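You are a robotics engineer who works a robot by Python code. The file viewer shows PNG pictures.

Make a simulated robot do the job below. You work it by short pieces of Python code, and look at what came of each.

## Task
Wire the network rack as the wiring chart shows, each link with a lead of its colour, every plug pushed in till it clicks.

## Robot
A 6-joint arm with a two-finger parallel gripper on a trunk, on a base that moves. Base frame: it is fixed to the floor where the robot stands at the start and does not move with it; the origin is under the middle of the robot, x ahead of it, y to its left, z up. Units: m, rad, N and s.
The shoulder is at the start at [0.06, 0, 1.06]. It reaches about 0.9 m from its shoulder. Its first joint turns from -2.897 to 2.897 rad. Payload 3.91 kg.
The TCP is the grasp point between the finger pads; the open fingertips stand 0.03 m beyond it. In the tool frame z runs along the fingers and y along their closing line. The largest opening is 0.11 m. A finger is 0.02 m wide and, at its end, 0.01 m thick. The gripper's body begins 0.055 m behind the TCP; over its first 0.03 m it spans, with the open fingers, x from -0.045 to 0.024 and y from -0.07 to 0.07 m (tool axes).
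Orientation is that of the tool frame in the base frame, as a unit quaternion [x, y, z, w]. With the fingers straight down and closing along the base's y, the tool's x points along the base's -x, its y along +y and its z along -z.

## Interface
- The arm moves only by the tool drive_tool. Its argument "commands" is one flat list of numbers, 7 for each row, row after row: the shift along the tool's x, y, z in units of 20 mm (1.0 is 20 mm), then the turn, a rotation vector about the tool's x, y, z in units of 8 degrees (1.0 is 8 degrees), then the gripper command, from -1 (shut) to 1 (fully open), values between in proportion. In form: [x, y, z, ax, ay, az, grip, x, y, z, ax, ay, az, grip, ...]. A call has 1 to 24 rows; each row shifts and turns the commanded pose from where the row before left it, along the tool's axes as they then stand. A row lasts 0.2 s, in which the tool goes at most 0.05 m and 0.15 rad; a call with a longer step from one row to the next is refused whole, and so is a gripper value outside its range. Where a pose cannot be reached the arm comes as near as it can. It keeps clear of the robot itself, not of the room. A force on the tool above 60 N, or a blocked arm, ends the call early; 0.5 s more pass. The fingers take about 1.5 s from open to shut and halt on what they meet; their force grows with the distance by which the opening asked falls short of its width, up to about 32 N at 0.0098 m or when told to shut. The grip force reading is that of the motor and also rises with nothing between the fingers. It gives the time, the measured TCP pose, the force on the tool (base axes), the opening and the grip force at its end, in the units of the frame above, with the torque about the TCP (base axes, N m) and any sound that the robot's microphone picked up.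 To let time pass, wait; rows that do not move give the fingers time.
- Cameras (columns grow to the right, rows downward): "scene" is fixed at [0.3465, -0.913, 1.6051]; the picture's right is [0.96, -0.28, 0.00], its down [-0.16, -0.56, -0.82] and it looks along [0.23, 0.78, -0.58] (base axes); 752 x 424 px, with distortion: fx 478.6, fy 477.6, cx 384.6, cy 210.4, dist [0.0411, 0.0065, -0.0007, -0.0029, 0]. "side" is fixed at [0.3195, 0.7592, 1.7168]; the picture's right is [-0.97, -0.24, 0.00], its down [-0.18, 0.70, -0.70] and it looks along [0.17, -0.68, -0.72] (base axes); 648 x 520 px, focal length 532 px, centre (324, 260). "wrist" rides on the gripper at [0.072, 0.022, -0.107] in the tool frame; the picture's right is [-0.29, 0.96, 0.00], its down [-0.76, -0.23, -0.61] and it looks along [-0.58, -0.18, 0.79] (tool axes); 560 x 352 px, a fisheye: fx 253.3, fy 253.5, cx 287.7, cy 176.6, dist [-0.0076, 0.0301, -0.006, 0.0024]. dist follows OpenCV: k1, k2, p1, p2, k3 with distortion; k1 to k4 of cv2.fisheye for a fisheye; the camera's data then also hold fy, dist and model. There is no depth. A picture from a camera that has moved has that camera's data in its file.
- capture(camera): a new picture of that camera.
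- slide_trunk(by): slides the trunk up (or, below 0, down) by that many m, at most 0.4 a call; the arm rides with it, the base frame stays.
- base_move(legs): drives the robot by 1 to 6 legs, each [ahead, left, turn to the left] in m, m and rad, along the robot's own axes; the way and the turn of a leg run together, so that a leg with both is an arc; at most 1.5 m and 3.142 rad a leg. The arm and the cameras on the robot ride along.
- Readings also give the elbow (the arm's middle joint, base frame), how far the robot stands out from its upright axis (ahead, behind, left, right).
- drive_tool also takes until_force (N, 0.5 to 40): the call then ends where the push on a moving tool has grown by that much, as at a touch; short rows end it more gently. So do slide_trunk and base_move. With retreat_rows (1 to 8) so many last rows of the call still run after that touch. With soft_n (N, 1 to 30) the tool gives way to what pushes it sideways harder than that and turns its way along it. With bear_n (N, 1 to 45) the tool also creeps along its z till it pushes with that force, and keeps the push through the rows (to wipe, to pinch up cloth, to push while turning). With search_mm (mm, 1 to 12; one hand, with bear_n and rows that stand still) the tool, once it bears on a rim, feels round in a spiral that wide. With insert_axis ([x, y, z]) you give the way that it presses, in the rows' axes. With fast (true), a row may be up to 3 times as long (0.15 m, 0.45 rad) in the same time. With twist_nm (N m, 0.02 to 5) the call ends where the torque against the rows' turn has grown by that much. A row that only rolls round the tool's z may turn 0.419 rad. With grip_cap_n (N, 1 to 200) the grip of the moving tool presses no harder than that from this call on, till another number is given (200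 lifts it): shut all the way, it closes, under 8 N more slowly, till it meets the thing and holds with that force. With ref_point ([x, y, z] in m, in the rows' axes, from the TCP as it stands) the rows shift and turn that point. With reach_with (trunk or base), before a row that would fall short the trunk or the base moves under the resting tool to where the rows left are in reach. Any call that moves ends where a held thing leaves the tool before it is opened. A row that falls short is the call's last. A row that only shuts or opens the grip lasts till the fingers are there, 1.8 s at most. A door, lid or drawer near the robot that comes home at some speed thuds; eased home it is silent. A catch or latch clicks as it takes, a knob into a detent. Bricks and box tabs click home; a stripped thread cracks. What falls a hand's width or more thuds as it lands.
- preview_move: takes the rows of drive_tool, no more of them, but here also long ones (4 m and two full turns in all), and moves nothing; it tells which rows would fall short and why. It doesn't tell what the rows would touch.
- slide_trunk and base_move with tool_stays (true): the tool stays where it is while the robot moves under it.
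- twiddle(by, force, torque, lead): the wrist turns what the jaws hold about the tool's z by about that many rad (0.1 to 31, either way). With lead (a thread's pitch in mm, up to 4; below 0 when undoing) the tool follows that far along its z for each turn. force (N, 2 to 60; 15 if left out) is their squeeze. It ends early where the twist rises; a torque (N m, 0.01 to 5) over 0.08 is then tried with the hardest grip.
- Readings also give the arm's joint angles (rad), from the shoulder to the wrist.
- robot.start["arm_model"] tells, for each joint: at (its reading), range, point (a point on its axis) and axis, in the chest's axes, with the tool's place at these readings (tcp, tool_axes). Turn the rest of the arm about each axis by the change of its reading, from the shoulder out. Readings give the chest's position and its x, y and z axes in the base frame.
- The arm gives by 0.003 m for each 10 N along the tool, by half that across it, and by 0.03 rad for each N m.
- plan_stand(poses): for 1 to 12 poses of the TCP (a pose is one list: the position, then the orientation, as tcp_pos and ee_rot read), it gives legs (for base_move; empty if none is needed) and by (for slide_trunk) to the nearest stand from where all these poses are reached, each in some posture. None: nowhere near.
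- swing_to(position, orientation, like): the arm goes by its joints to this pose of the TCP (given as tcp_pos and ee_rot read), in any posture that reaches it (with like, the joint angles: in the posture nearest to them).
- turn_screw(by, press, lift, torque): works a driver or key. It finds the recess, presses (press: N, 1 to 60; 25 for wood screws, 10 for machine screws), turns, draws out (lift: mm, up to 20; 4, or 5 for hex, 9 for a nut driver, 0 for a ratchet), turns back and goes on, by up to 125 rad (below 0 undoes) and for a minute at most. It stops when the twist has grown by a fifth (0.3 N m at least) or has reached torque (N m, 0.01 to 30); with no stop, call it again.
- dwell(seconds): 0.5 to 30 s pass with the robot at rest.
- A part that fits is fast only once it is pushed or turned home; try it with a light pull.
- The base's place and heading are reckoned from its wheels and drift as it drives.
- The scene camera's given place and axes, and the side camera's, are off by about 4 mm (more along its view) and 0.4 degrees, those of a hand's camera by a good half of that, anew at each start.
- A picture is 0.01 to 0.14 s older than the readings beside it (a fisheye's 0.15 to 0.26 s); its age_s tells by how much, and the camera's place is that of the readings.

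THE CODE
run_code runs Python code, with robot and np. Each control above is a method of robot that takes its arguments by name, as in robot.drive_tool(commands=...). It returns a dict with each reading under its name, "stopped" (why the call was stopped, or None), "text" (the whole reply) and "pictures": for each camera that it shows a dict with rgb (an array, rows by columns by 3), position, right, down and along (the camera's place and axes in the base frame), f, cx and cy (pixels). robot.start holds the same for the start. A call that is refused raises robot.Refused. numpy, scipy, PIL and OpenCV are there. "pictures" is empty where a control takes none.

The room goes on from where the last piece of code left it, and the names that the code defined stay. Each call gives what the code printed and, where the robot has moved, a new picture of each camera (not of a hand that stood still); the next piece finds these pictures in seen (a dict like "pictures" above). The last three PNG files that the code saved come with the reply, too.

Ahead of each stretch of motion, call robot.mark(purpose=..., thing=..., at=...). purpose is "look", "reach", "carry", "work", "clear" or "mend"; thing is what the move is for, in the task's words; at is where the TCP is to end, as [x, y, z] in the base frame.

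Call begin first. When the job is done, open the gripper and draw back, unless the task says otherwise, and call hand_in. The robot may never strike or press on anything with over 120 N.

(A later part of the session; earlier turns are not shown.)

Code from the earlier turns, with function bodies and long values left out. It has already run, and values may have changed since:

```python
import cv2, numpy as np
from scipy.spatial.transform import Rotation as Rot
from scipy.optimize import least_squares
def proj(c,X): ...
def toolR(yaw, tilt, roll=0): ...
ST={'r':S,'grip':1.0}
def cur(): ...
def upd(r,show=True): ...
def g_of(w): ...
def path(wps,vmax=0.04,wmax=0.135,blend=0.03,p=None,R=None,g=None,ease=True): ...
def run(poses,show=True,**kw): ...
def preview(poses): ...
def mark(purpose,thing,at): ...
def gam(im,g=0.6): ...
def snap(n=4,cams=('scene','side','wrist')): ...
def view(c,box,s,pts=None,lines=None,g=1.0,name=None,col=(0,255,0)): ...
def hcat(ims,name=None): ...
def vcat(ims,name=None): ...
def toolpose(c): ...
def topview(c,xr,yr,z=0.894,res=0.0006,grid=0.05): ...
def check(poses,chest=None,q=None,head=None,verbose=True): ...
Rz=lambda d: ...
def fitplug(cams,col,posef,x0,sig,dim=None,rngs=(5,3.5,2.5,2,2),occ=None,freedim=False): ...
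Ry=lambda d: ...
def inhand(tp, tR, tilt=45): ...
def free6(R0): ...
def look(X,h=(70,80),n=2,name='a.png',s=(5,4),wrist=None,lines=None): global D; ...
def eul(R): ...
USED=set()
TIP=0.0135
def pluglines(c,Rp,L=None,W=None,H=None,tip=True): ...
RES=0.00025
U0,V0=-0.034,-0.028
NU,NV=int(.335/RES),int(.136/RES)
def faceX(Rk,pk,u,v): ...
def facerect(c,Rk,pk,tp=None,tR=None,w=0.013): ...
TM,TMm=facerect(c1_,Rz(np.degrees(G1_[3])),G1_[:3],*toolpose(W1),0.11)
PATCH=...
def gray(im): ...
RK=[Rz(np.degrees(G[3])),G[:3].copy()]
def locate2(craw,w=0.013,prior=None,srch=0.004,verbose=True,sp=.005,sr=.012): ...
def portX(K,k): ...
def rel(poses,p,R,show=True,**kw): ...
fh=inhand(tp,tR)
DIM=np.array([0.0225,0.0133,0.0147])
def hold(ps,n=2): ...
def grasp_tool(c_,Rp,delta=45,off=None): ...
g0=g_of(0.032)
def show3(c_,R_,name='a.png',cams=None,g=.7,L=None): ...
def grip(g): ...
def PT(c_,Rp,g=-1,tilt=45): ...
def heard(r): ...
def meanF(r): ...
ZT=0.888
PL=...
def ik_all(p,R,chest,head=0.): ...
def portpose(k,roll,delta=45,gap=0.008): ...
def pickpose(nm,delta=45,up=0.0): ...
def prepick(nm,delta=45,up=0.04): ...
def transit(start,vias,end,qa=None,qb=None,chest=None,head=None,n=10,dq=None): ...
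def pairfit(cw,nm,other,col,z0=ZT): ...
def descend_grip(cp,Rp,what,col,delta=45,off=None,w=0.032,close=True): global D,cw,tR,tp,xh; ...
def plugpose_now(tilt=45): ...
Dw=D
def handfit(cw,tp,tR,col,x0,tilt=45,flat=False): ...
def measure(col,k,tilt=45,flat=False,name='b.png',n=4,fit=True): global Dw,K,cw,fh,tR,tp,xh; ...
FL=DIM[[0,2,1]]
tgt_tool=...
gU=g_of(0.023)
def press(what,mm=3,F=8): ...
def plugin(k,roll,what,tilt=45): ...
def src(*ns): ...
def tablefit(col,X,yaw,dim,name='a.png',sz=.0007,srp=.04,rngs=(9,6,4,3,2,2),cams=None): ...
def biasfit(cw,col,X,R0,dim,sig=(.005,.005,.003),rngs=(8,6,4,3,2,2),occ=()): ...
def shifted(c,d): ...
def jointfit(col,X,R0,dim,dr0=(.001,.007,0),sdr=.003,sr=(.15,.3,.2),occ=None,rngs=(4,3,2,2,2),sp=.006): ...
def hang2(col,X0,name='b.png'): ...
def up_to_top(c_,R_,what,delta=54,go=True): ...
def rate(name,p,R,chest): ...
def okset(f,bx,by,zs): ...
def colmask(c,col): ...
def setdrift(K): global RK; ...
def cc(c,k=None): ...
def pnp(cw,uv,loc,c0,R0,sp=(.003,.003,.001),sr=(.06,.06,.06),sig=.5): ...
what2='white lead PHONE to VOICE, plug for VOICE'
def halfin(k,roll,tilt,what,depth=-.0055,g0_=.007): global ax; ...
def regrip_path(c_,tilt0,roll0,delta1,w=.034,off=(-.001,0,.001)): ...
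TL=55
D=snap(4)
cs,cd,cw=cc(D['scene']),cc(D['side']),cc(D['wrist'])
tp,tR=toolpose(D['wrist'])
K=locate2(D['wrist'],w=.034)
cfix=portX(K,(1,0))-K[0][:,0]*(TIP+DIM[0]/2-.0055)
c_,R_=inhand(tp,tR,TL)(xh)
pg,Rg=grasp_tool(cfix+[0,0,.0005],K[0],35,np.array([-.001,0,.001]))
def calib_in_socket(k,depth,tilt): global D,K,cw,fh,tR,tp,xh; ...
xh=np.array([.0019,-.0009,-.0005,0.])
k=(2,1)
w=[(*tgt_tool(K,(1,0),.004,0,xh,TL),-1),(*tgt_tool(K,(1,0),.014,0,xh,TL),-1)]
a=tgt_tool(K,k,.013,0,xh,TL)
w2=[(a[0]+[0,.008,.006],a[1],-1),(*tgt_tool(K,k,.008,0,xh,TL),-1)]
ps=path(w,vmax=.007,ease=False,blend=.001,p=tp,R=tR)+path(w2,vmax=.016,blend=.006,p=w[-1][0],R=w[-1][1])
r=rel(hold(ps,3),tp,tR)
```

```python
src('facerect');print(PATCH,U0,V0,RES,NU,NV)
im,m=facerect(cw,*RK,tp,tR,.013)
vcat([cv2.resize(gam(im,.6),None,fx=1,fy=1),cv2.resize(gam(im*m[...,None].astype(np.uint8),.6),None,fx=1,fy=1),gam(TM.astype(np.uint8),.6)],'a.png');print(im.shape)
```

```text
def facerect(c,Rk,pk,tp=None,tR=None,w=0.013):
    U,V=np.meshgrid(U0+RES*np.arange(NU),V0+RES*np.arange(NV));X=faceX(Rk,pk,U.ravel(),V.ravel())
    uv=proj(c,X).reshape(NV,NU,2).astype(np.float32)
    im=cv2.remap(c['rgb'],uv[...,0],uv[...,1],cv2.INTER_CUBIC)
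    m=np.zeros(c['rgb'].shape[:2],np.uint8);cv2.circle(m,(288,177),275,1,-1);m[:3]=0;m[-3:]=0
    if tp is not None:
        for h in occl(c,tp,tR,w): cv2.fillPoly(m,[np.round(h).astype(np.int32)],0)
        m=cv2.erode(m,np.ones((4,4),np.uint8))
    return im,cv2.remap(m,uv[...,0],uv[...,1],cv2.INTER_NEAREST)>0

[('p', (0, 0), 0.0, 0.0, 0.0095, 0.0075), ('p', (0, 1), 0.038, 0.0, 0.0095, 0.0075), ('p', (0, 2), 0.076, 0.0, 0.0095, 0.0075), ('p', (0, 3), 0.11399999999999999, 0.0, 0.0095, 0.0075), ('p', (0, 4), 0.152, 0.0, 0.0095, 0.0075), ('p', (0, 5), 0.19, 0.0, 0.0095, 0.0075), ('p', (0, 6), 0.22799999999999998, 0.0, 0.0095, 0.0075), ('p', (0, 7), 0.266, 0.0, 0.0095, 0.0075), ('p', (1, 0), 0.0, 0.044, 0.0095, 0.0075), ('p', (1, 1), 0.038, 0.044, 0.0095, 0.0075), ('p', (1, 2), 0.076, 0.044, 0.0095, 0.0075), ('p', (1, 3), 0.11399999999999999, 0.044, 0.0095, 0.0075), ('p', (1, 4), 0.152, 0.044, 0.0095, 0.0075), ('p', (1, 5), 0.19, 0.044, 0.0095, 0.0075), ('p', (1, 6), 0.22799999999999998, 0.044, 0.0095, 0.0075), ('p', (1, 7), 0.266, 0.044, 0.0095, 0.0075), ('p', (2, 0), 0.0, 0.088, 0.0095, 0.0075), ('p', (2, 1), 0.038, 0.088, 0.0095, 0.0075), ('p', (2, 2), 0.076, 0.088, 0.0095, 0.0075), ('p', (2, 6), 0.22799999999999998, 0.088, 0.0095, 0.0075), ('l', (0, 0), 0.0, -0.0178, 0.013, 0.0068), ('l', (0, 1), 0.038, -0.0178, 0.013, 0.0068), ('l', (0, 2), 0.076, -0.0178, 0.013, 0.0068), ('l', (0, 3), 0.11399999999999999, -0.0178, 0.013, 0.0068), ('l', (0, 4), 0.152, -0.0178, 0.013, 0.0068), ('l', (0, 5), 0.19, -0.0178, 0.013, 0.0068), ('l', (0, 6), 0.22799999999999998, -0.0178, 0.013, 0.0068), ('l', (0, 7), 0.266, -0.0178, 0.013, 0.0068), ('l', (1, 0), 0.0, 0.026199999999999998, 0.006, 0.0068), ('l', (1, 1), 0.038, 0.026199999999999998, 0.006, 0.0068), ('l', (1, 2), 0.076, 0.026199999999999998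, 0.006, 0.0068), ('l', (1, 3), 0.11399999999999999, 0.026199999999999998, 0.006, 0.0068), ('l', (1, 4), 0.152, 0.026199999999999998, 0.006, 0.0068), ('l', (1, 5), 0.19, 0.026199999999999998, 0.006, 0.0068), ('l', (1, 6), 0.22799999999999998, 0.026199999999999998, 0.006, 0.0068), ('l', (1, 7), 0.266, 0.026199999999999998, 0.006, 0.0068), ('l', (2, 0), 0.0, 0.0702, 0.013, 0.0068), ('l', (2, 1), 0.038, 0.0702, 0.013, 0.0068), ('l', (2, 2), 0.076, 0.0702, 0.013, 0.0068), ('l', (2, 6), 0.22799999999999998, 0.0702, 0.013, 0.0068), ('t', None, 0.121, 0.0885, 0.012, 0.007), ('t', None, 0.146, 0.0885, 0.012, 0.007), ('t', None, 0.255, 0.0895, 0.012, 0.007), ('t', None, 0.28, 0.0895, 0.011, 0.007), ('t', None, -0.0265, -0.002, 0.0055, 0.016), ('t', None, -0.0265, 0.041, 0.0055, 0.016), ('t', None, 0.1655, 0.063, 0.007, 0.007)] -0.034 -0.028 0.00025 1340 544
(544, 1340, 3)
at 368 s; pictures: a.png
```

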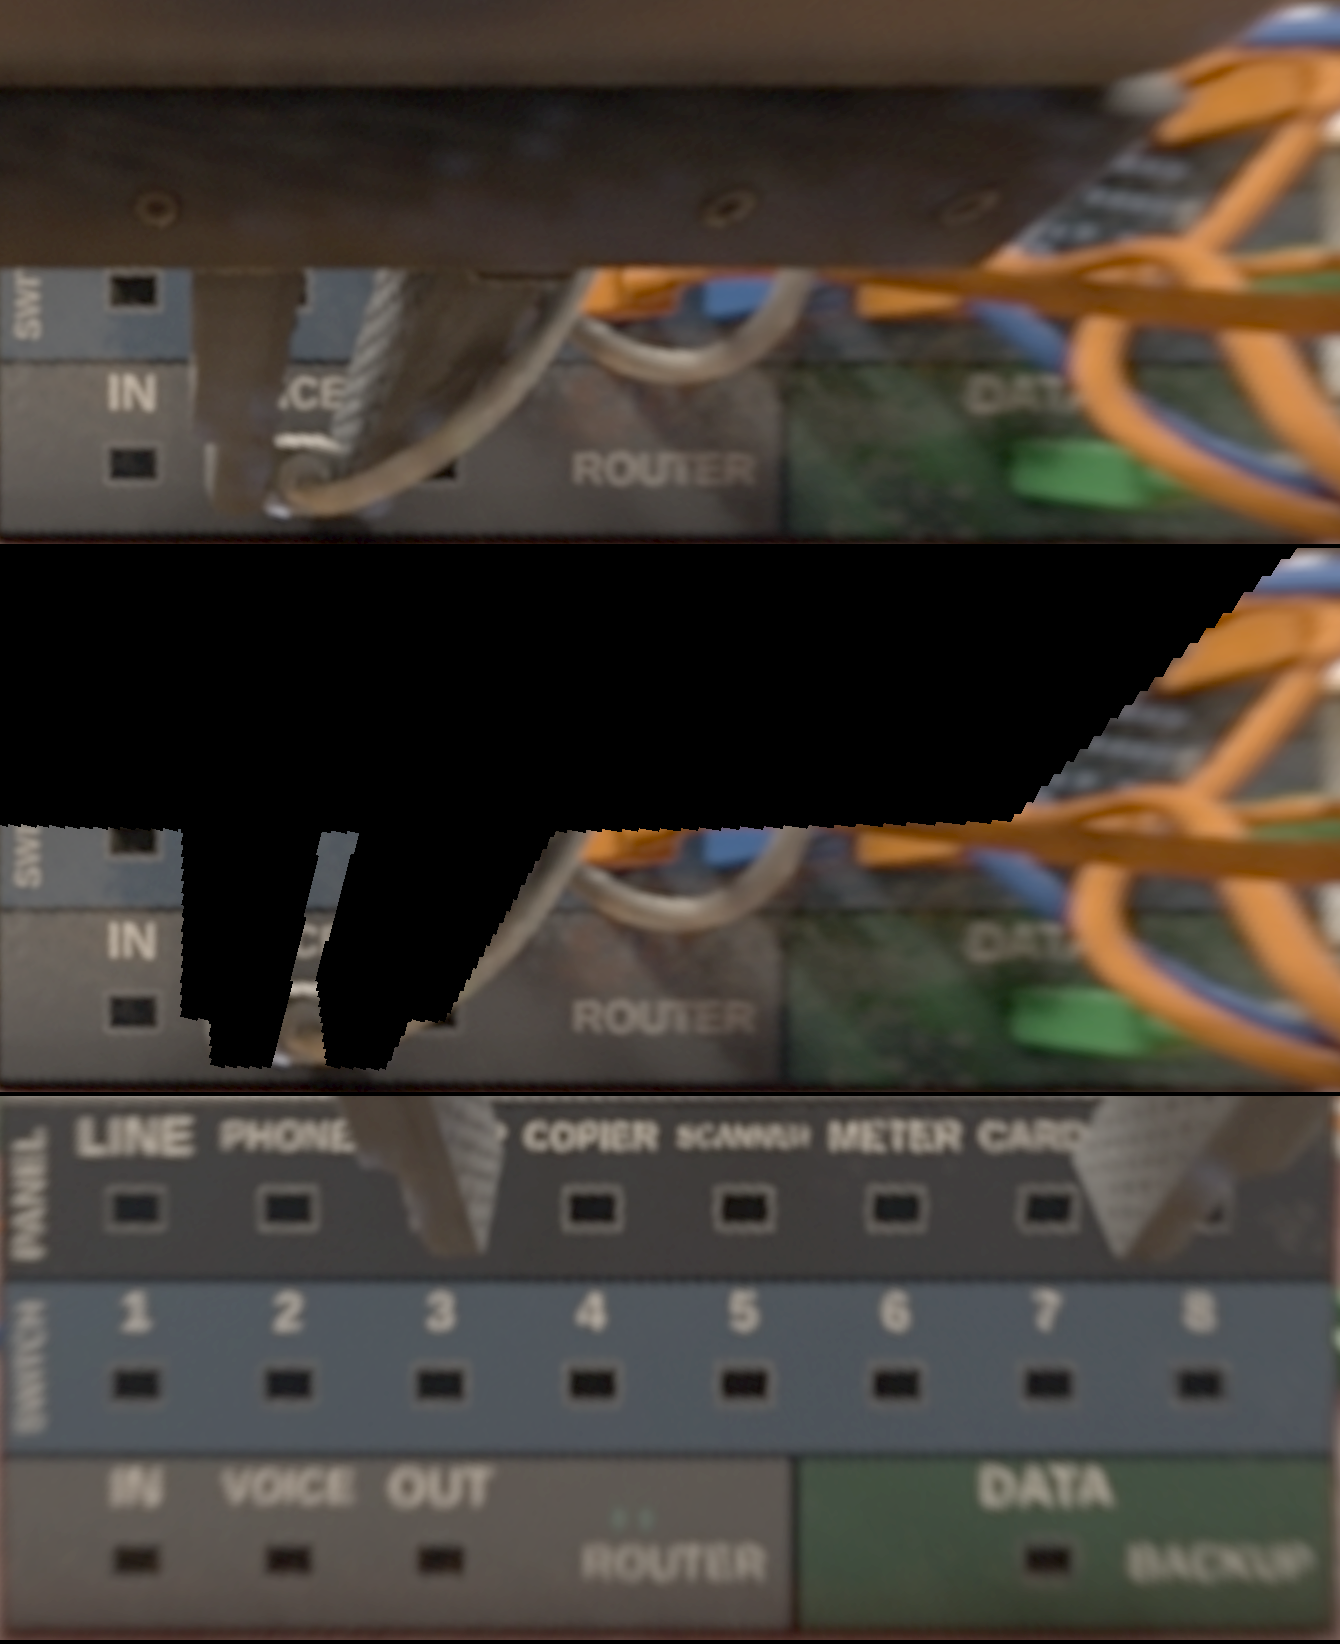

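```python
def locate3(craw,boxes,prior,srch=.004,sp=.003,sr=.006,thr=.7):
    """boxes: pixel boxes (x0,y0,x1,y1) in the template"""
    c=cc(craw);R0,p0=prior;Rk,pk=R0.copy(),p0.copy();Tg=gray(TM);x=np.zeros(6);ctr=faceX(R0,p0,[.04],[.07])[0]
    def pose(x):
        dR=Rot.from_rotvec(x[3:]).as_matrix();return dR@R0,ctr+dR@(p0-ctr)+x[:3]
    for sr_ in(srch,.0025,.0015):
        im,m=facerect(c,Rk,pk);g=gray(im);ob=[];n=int(sr_/RES);sc=[]
        for i0,j0,i1,j1 in boxes:
            u,v=U0+RES*(i0+i1-1)/2,V0+RES*(j0+j1-1)/2
            gp=np.pad(g,n,mode='edge')[j0:j1+2*n,i0:i1+2*n]
            cm=cv2.matchTemplate(gp,Tg[j0:j1,i0:i1],cv2.TM_CCOEFF_NORMED);iy,ix=np.unravel_index(cm.argmax(),cm.shape);sc.append(round(float(cm.max()),2))
            if cm.max()<thr or min(iy,ix)==0 or max(iy,ix)==2*n: continue
            sx=.5*(cm[iy,ix-1]-cm[iy,ix+1])/(cm[iy,ix-1]-2*cm[iy,ix]+cm[iy,ix+1]);sy=.5*(cm[iy-1,ix]-cm[iy+1,ix])/(cm[iy-1,ix]-2*cm[iy,ix]+cm[iy+1,ix])
            ob.append((u,v,*proj(c,faceX(Rk,pk,[u+(ix+sx-n)*RES],[v+(iy+sy-n)*RES]))[0]))
        ob=np.array(ob)
        def f(x):
            R_,p_=pose(x);return np.r_[((proj(c,faceX(R_,p_,ob[:,0],ob[:,1]))-ob[:,2:])/.25).ravel(),x[:3]/sp,x[3:]/sr]
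        s=least_squares(f,x,loss='soft_l1',x_scale=.001);x=s.x;Rk,pk=pose(x)
    print('scores',sc,'used',len(ob),'shift',x[:3],'rot',x[3:],'res px',(s.fun[:-6]*.25).round(2));return Rk,pk
BX=[(100,436,172,494),(100,366,172,420),(104,274,168,316),(8,285,52,342),(298,370,345,415),(578,440,680,495),(680,440,772,495),(976,366,1070,418)]
Kp=(RK[0],RK[1]+[.001,.001,0]);K=locate3(Dw['wrist'],BX,Kp)
c_,R_=fh(xh);print('tip-port',K[0].T@(c_+R_[:,0]*(TIP+DIM[0]/2)-portX(K,k)),eul(K[0].T@R_))
o=check([(*tgt_tool(K,k,g_,0,xh,TL),-1) for g_ in(.005,0,-.007,-.018)])
```

```text
scores [0.94, 0.93, 0.97, 0.93, 0.92, 0.95, 0.78, 0.89] used 8 shift [ 0.0016  0.0002 -0.0005] rot [ 0.0025 -0.0001 -0.005 ] res px [ 0.18 -0.27 -0.26 -0.01  0.4  -0.6  -0.06  0.46 -0.22  0.16  0.03  0.01  0.04  0.36 -0.   -0.19]
tip-port [-0.007   0.0005  0.002 ] [-0.3 -0.5  0. ]
{'n': 4, 'err': np.float64(0.0), 'elbx': np.float64(0.13), 'step': array([0.04, 0.01, 0.02, 0.03, 0.02, 0.01]), 'marg': array([1.9 , 1.62, 0.22, 0.8 , 1.19, 0.17]), 'q': array([-0.87,  0.44,  2.39, -2.07,  0.78,  2.81]), 'minq5': np.float64(0.69), 'clr': {('rack', 'fing'): (0.002, 3), ('table', 'fing'): (0.012, 3)}}
at 368 s; pictures: none, as the robot has not moved
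```

```python
ok=plugin(k,0,what2,TL);print(ok)
look(np.array([.41,.16,.94]),h=(50,45),s=(6,5))
```

```text
t 369.9 p [0.3971 0.16   0.9199] F [3.6, 2.0, 0.0] w 0.0148 gf 32.3 q [-0.895, 0.421, 0.0, 2.412, -2.049, 0.78, 2.81] | stop: stopped in row 9: the force on the tool changed by as much as was asked; the commanded pose now lies on the row's line, as far along as the tool got ["joints allow a turn about the tool's z of: [0.175, -5.76]", 'heard: snap', "stopped in row 9: the force on the tool changed by as much as was asked; the commanded pose now lies on the row's line, as far along as the tool got"]
short of home 0.0059 [0.02, -0.09, 0.09]
pull 0.0012 F [ 7.66  1.75 -0.06] moved [-0.0004  0.0003 -0.0005] [] None
True
boxes (239, 140, 339, 230) (291, 260, 416, 373) second starts at 604
at 371 s; pictures: scene, wrist, side, a.png
```

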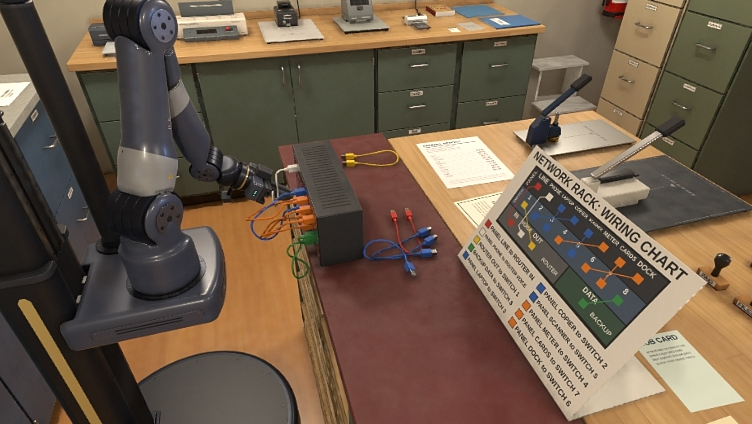

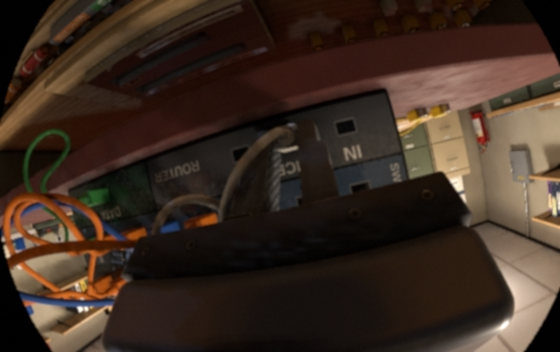

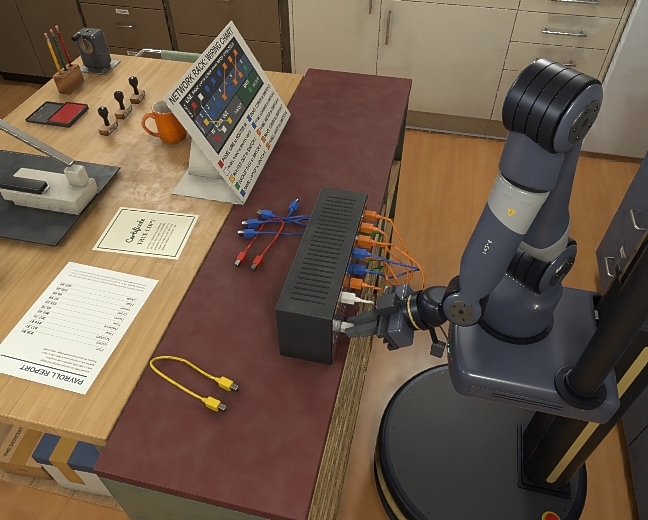

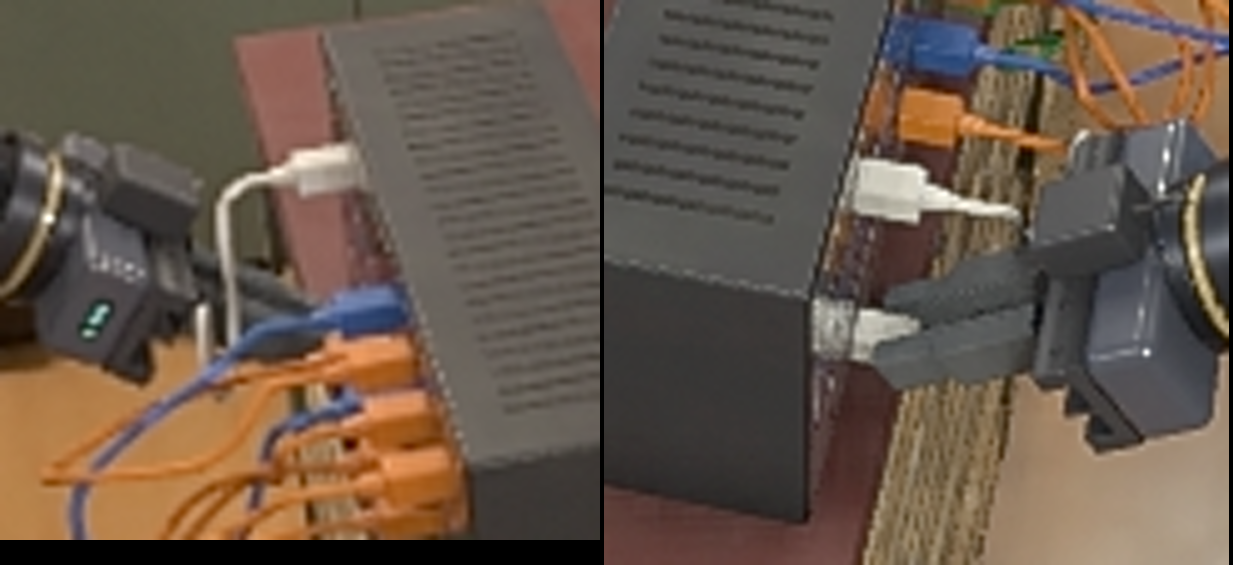

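```python
D=snap(8,('scene','side'));cs,cd=cc(D['scene']),cc(D['side'])
view(cs,(355,200,450,285),11,g=.75,name='a.png');view(cd,(228,190,320,280),11,g=.75,name='b.png')
hcat([topview(D['scene'],(.53,.76),(-.24,.07),z=.888,res=.00045,grid=.02),topview(D['side'],(.53,.76),(-.24,.07),z=.888,res=.00045,grid=.02)],'c.png')
```

```text
at 371 s; pictures: a.png, b.png, c.png
```

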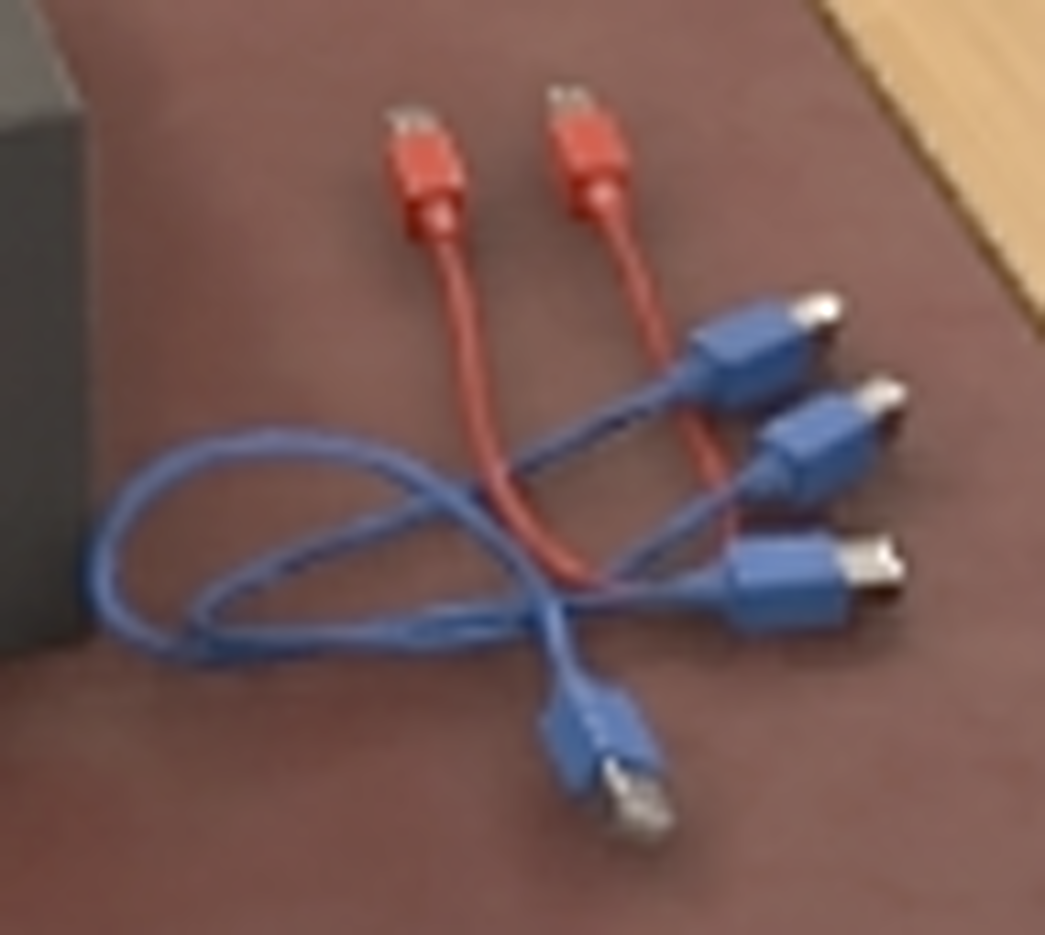

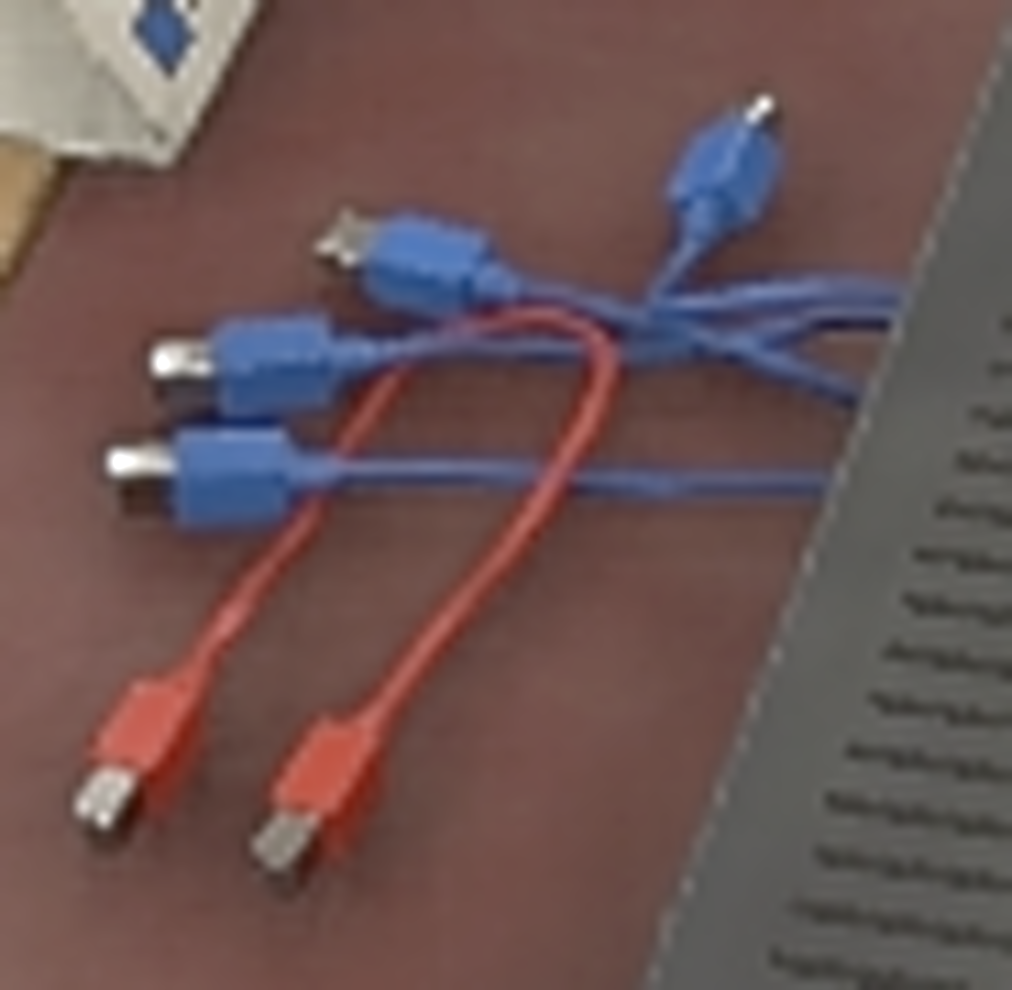

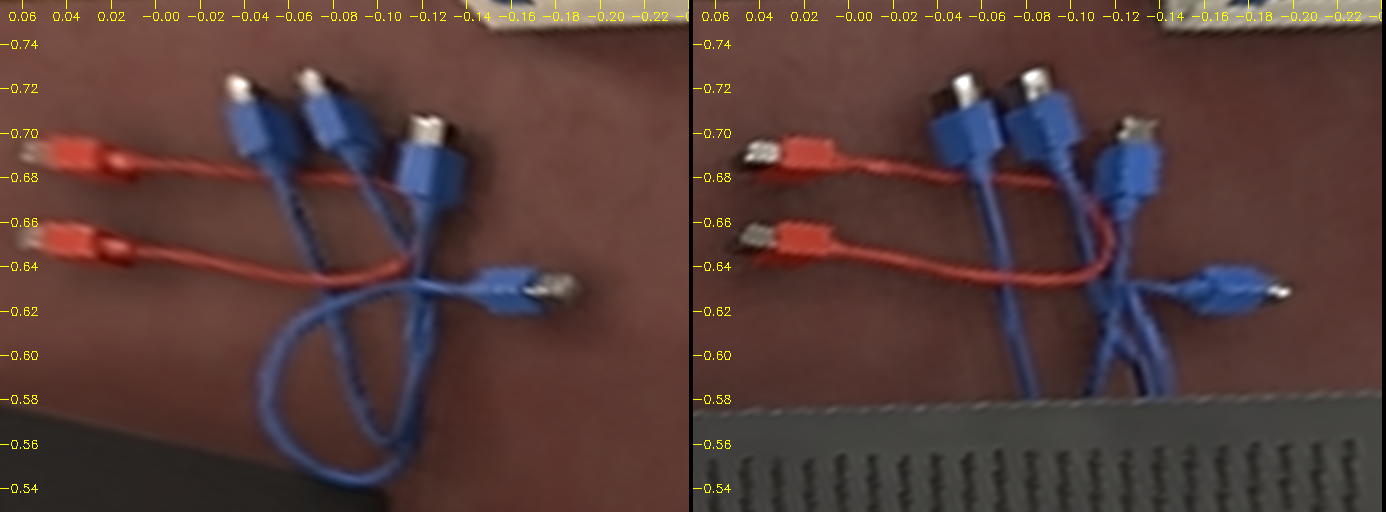

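```python
for nm in('red1','red2'):
    f6=free6(Rz(PL[nm][1]));x,o=fitplug([cs,cd],'red',f6,[*(np.array(PL[nm][0])+[0,.008]),ZT,0,0,0],[.006,.006,.003,.05,.05,.1],rngs=(2.5,2.5,2,2));c_,R_=f6(x);print(nm,c_,eul(R_),o['med'],o['n'])
    if nm=='red1':cr=c_
what='red lead LINE to IN';PL['red1']=((cr[0]+.001,cr[1]),87.);DL=50;TL=90-DL
p,R=cur();e=p-R[:,2]*.026;pp,Rg=prepick('red1',DL,.04)
st=[(e,R,gU),((.366,.195,.985),R,gU)];s0=(np.array([.385,.205,1.06]),toolR(0,42),g0)
qa=check(path(st+[s0],g=gU),verbose=False)['Q'][-1]
wps=st+transit(s0,[(.46,.17,1.11),(.58,.08,1.11),(.64,.01,1.03)],(pp,Rg,g0),qa=qa)
ps=path(wps,g=gU,blend=.02,vmax=.04,wmax=.145);o=check(ps);preview(ps);print(check([(*pickpose('red1',DL),g0)],q=o['Q'][-1]))
```

```text
red1 [0.6492 0.0264 0.8904] [86.6 -0.1 -4. ] 0.2286697147976707 [15, 16]
red2 [0.6878 0.026  0.8889] [85.   0.1 -2.4] 0.2186709523962913 [15, 14]
{'n': 20, 'err': np.float64(0.0), 'elbx': np.float64(0.034), 'step': array([0.13, 0.13, 0.13, 0.34, 0.06, 0.43]), 'marg': array([1.76, 1.19, 0.22, 0.96, 0.66, 0.29]), 'q': array([ 0.26,  0.86,  1.15,  0.7 ,  1.35, -2.01]), 'minq5': np.float64(0.7), 'clr': {('rack', 'fing'): (0.028, 0), ('table', 'fing'): (0.028, 0)}}
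20 every row is in reach
{'n': 1, 'err': np.float64(0.0), 'elbx': np.float64(0.324), 'step': array([0.01, 0.06, 0.03, 0.02, 0.07, 0.05]), 'marg': array([2.62, 1.14, 1.15, 2.14, 0.73, 0.95]), 'q': array([ 0.24,  0.92,  1.18,  0.72,  1.27, -2.05]), 'minq5': np.float64(1.18), 'clr': {('table', 'fing'): (0.001, 0)}}
{'n': 1, 'err': np.float64(0.0), 'elbx': np.float64(0.324), 'step': array([0.01, 0.06, 0.03, 0.02, 0.07, 0.05]), 'marg': array([2.62, 1.14, 1.15, 2.14, 0.73, 0.95]), 'q': array([ 0.24,  0.92,  1.18,  0.72,  1.27, -2.05]), 'minq5': np.float64(1.18), 'clr': {('table', 'fing'): (0.001, 0)}, 'Q': array([[ 0.2582,  0.8645,  1.1539,  0.7029,  1.3484, -2.005 ],
       [ 0.2439,  0.9227,  1.1829,  0.7222,  1.2742, -2.0541]])}
at 371 s; pictures: scene, wrist, side
```

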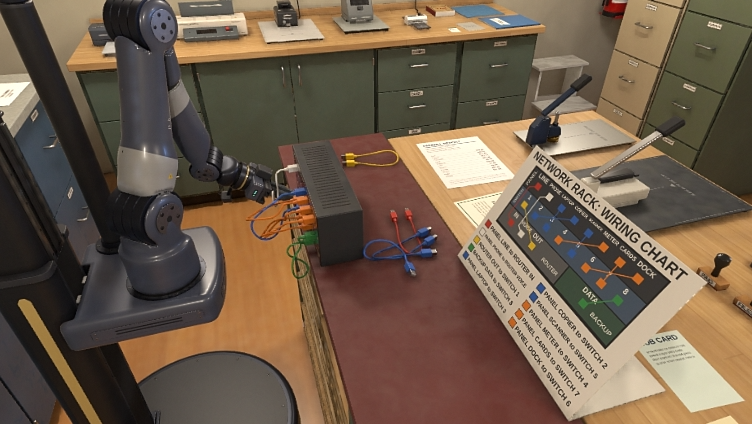

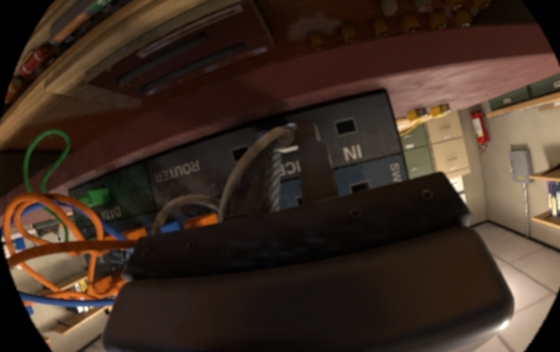

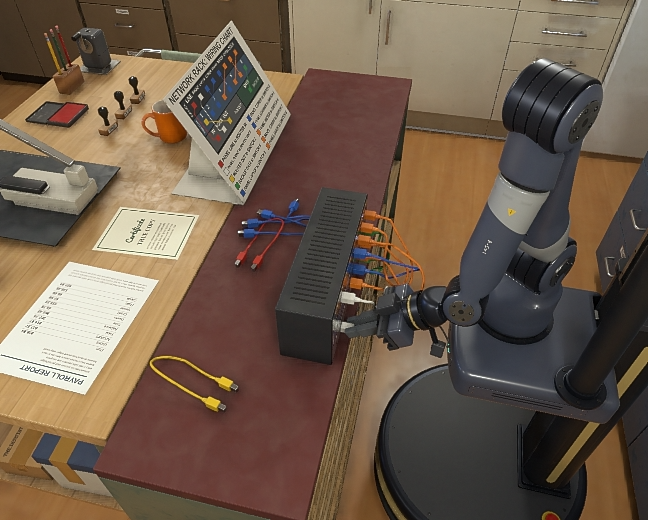

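```python
mark('clear','white lead PHONE to VOICE',st[1][0]);grip(gU)
r=run(hold(path(st,vmax=.025,blend=.012),1));look(np.array([.40,.17,.96]),h=(50,45),s=(6,5))
```

```text
t 371.7 p [0.3973 0.1599 0.9187] F [-0.3, 0.3, -0.3] w 0.0231 gf 0.0 q [-0.906, 0.429, 0.0, 2.409, -2.035, 0.794, 2.803] | stop: None ['mean force: [0.44, 0.58, -1.13]', "joints allow a turn about the tool's z of: [0.175, -5.76]"]
t 373.1 p [0.3639 0.1969 0.9845] F [0.1, 0.2, 0.1] w 0.0231 gf 0.1 q [-1.14, 0.161, 0.0, 2.325, -1.47, 0.838, 2.306] | stop: None ["joints allow a turn about the tool's z of: [0.698, -5.236]"]
boxes (234, 132, 334, 222) (296, 259, 421, 372) second starts at 604
at 373 s; pictures: scene, wrist, side, a.png
```

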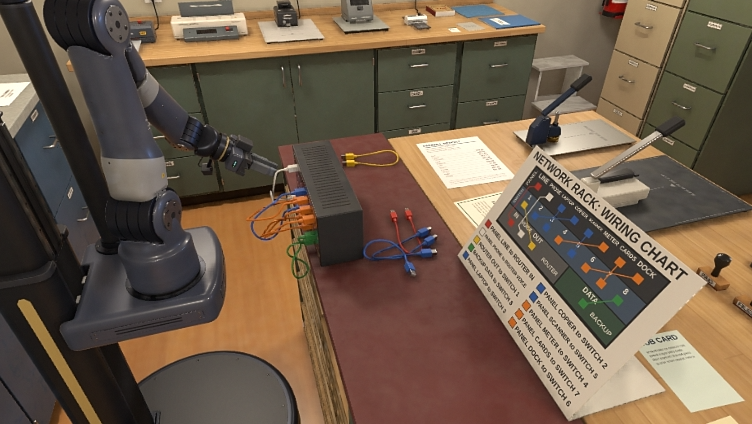

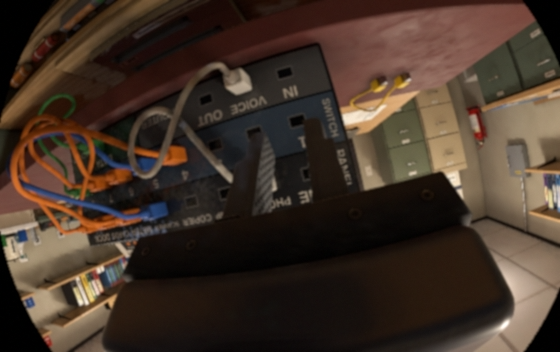

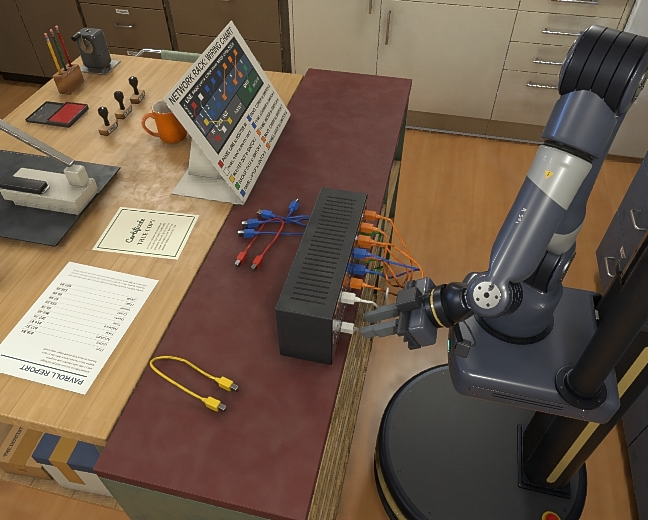

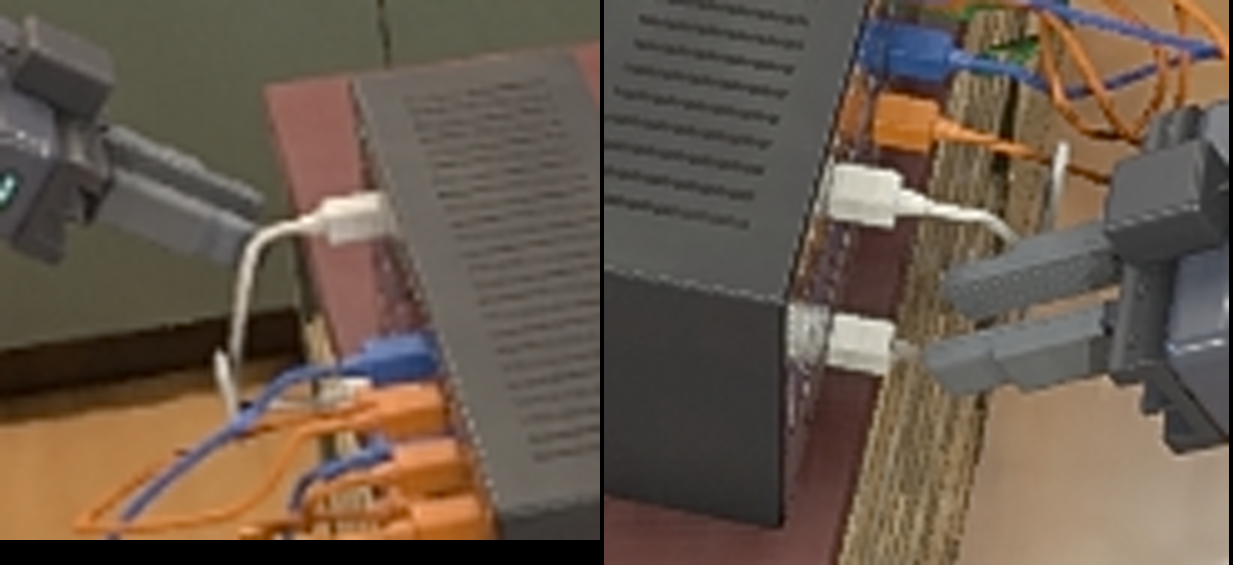

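```python
wps=transit(s0,[(.46,.17,1.11),(.58,.08,1.11),(.64,.01,1.03)],(pp,Rg,g0),qa=qa)
ps=path(wps,blend=.02,vmax=.04,wmax=.145);o=check(ps)
mark('reach',what,pickpose('red1',DL)[0]);r=run(hold(ps,3))
D=snap(4);cs,cd,cw=cc(D['scene']),cc(D['side']),cc(D['wrist']);tp,tR=toolpose(D['wrist'])
v=pairfit(cw,'red1',-1,'red')
```

```text
{'n': 18, 'err': np.float64(0.0), 'elbx': np.float64(0.034), 'step': array([0.13, 0.09, 0.13, 0.32, 0.05, 0.42]), 'marg': array([1.77, 1.19, 0.39, 1.57, 0.66, 0.95]), 'q': array([ 0.26,  0.87,  1.15,  0.7 ,  1.35, -2.01]), 'minq5': np.float64(0.7), 'clr': {}}
t 378.0 p [ 0.6496 -0.0025  0.9529] F [-0.4, 0.1, 0.1] w 0.0318 gf 0.1 q [0.262, 0.866, 0.0, 1.152, 0.705, 1.353, -2.007] | stop: None ['mean force: [0.18, 0.06, -0.09]', "joints allow a turn about the tool's z of: [4.887, -0.873]"]
pair [ 0.651   0.0334  0.8835 85.6076] shift [ 0.0007  0.007  -0.0045 -1.3924] [54, 51] 0.24
at 378 s; pictures: scene, wrist, side, a.png
```

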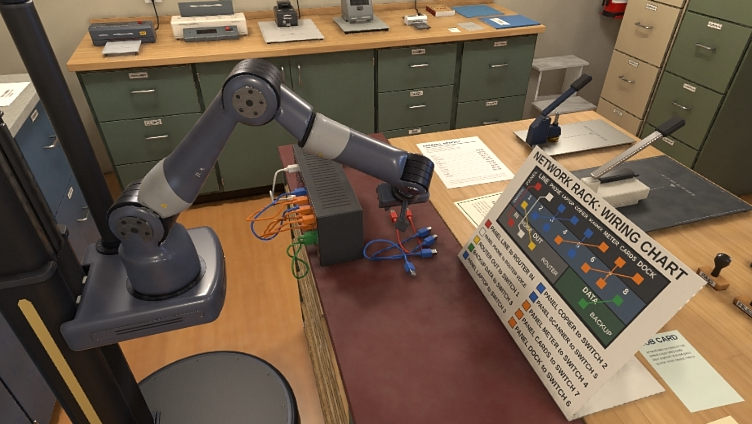

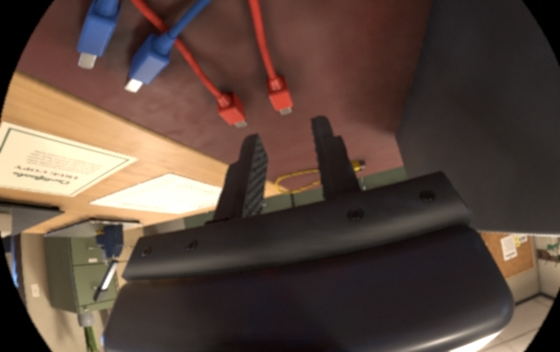

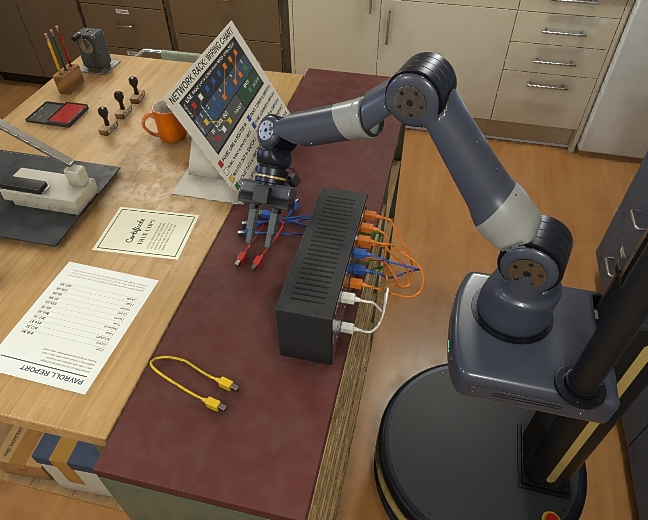

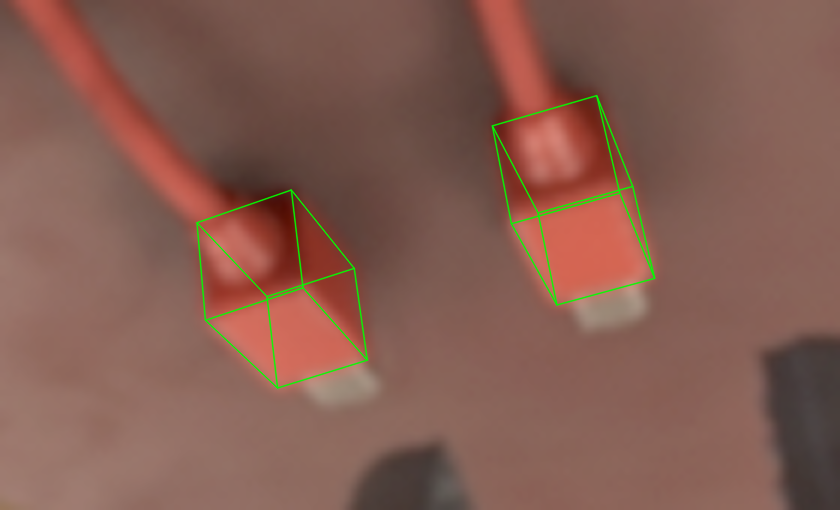

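```python
ims=[]
for dim,z in((FL,.8875),(DIM,.888)):
    f6=free6(Rz(86));x,o=fitplug([cw],'red',f6,[.6508,.0275,z,0,0,0],[.004,.004,.0003,.02,.02,.05],dim=dim+.0003,rngs=(5,3,2,2,2));c_,R_=f6(x);print(dim,c_,eul(R_),round(o['med'],2),o['n'])
    u=proj(cw,c_)[0];ims.append(view(cw,(u[0]-20,u[1]-25,u[0]+22,u[1]+27),9,g=.8,lines=pluglines(c_,R_,*dim)))
    if dim is FL: cF,RF=c_,R_
ims.append(view(cw,(u[0]-20,u[1]-25,u[0]+22,u[1]+27),9,g=.8));hcat(ims,'a.png')
view(cw,(60,0,200,110),7,g=.8,name='b.png')
ch=ST['r']['chest position'];print(rate('IN50',*portpose((2,0),0,50),ch),ik_all(*portpose((2,0),0,50),np.array(ch))[0].round(2))
```

```text
[0.0225 0.0147 0.0133] [0.6529 0.0427 0.8774] [ 83.3 -10.5   0.5] 0.07 [54]
[0.0225 0.0133 0.0147] [0.6496 0.0261 0.8878] [82.6  3.8 -0.6] 0.14 [56]
IN50(2.25,0.54,e0.11) [-0.94  0.31  2.25 -1.4   0.54  2.15]
at 378 s; pictures: a.png, b.png
```

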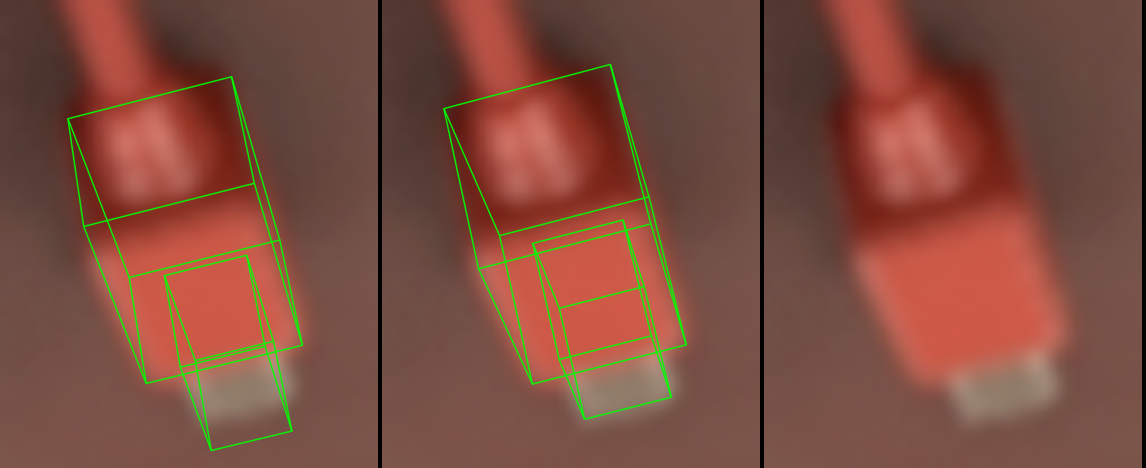

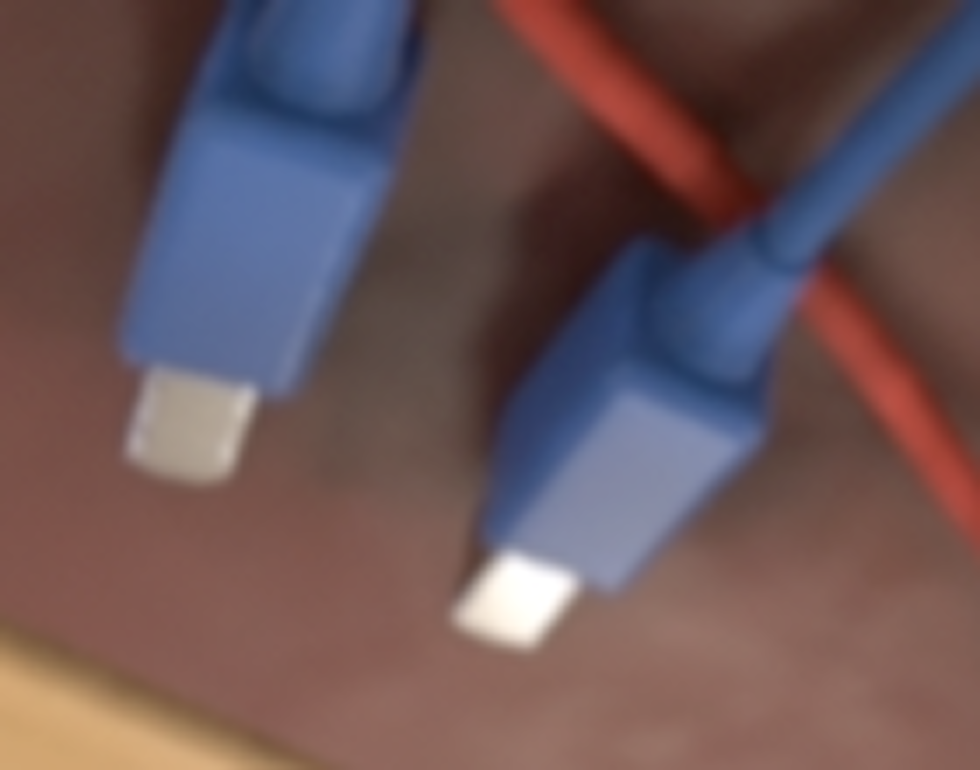

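```python
f6=free6(Rz(85.5));x,o=fitplug([cw],'red',f6,[.6500,.0263,.888,0,0,0],[.004,.004,.0001,.005,.005,.012],dim=DIM+.0003,rngs=(3,2,2,2));c_,R_=f6(x);print(c_,eul(R_),o['med'])
r=descend_grip(c_,Rz(85)@Ry(1),what,'red',delta=DL)
if 0.012<r['gripper_width']<0.014:
    d=snap(2,('wrist',));xh=handfit(cc(d['wrist']),*toolpose(d['wrist']),'red',xh,TL)
    c0,R0=plugpose_now(TL)
    w=[PT(c0+[0,-.004,.035],Rz(84),tilt=TL),PT((.665,-.02,.995),Rz(66),tilt=TL),PT((.695,-.09,1.05),Rz(30),tilt=TL),PT((.712,-.15,1.085),Rz(0),tilt=TL)]
    ps=path(w,vmax=.026,wmax=.135,blend=.02);o=check(ps);preview(ps)
    if o['err']<1e-3 and min([v[0] for k_,v in o['clr'].items() if k_[0]!='table']+[1])>.015:
        mark('carry',what,w[-1][0]);r=run(hold(ps,2));look(np.array([.67,-.09,.93]),h=(55,55),s=(6,5))
```

```text
[0.6493 0.0249 0.888 ] [82.2  0.1 -0.1] 0.06393973291463667
{('table', 'fing'): (0.001, 3)} 0.0
t 379.2 p [0.6489 0.0086 0.9145] F [0.4, 0.2, 0.5] w 0.0318 gf 0.1 q [0.241, 0.904, 0.0, 1.206, 0.721, 1.243, -2.03] | stop: None ["joints allow a turn about the tool's z of: [4.887, -0.873]"]
t 379.9 p [0.6486 0.0091 0.9147] F [-0.4, 0.5, 0.3] w 0.0128 gf 32.3 q [0.241, 0.901, 0.0, 1.213, 0.723, 1.236, -2.025] | stop: None ['mean force: [-0.01, -0.01, 0.04]', "joints allow a turn about the tool's z of: [4.887, -0.873]"]
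xh [-0.     -0.0026  0.      0.    ] edge bias px -0.04 22
{'n': 15, 'err': np.float64(0.0), 'elbx': np.float64(0.2), 'step': array([0.02, 0.04, 0.02, 0.11, 0.06, 0.19]), 'marg': array([2.5 , 1.18, 1.17, 2.12, 0.73, 1.  ]), 'q': array([ 0.33,  0.5 ,  1.25,  0.3 ,  0.74, -0.48]), 'minq5': np.float64(0.64), 'clr': {('rack', 'body'): (0.029, 1), ('table', 'fing'): (0.016, 0)}}
15 every row is in reach
t 383.4 p [ 0.6917 -0.1524  1.1105] F [-0.6, 0.5, -1.3] w 0.0127 gf 32.1 q [0.342, 0.497, 0.0, 1.253, 0.318, 0.738, -0.501] | stop: None ['mean force: [0.62, 0.24, -0.7]', "joints allow a turn about the tool's z of: [3.491, -2.443]"]
boxes (361, 175, 471, 285) (196, 141, 333, 279) second starts at 664
at 384 s; pictures: scene, wrist, side, a.png
```

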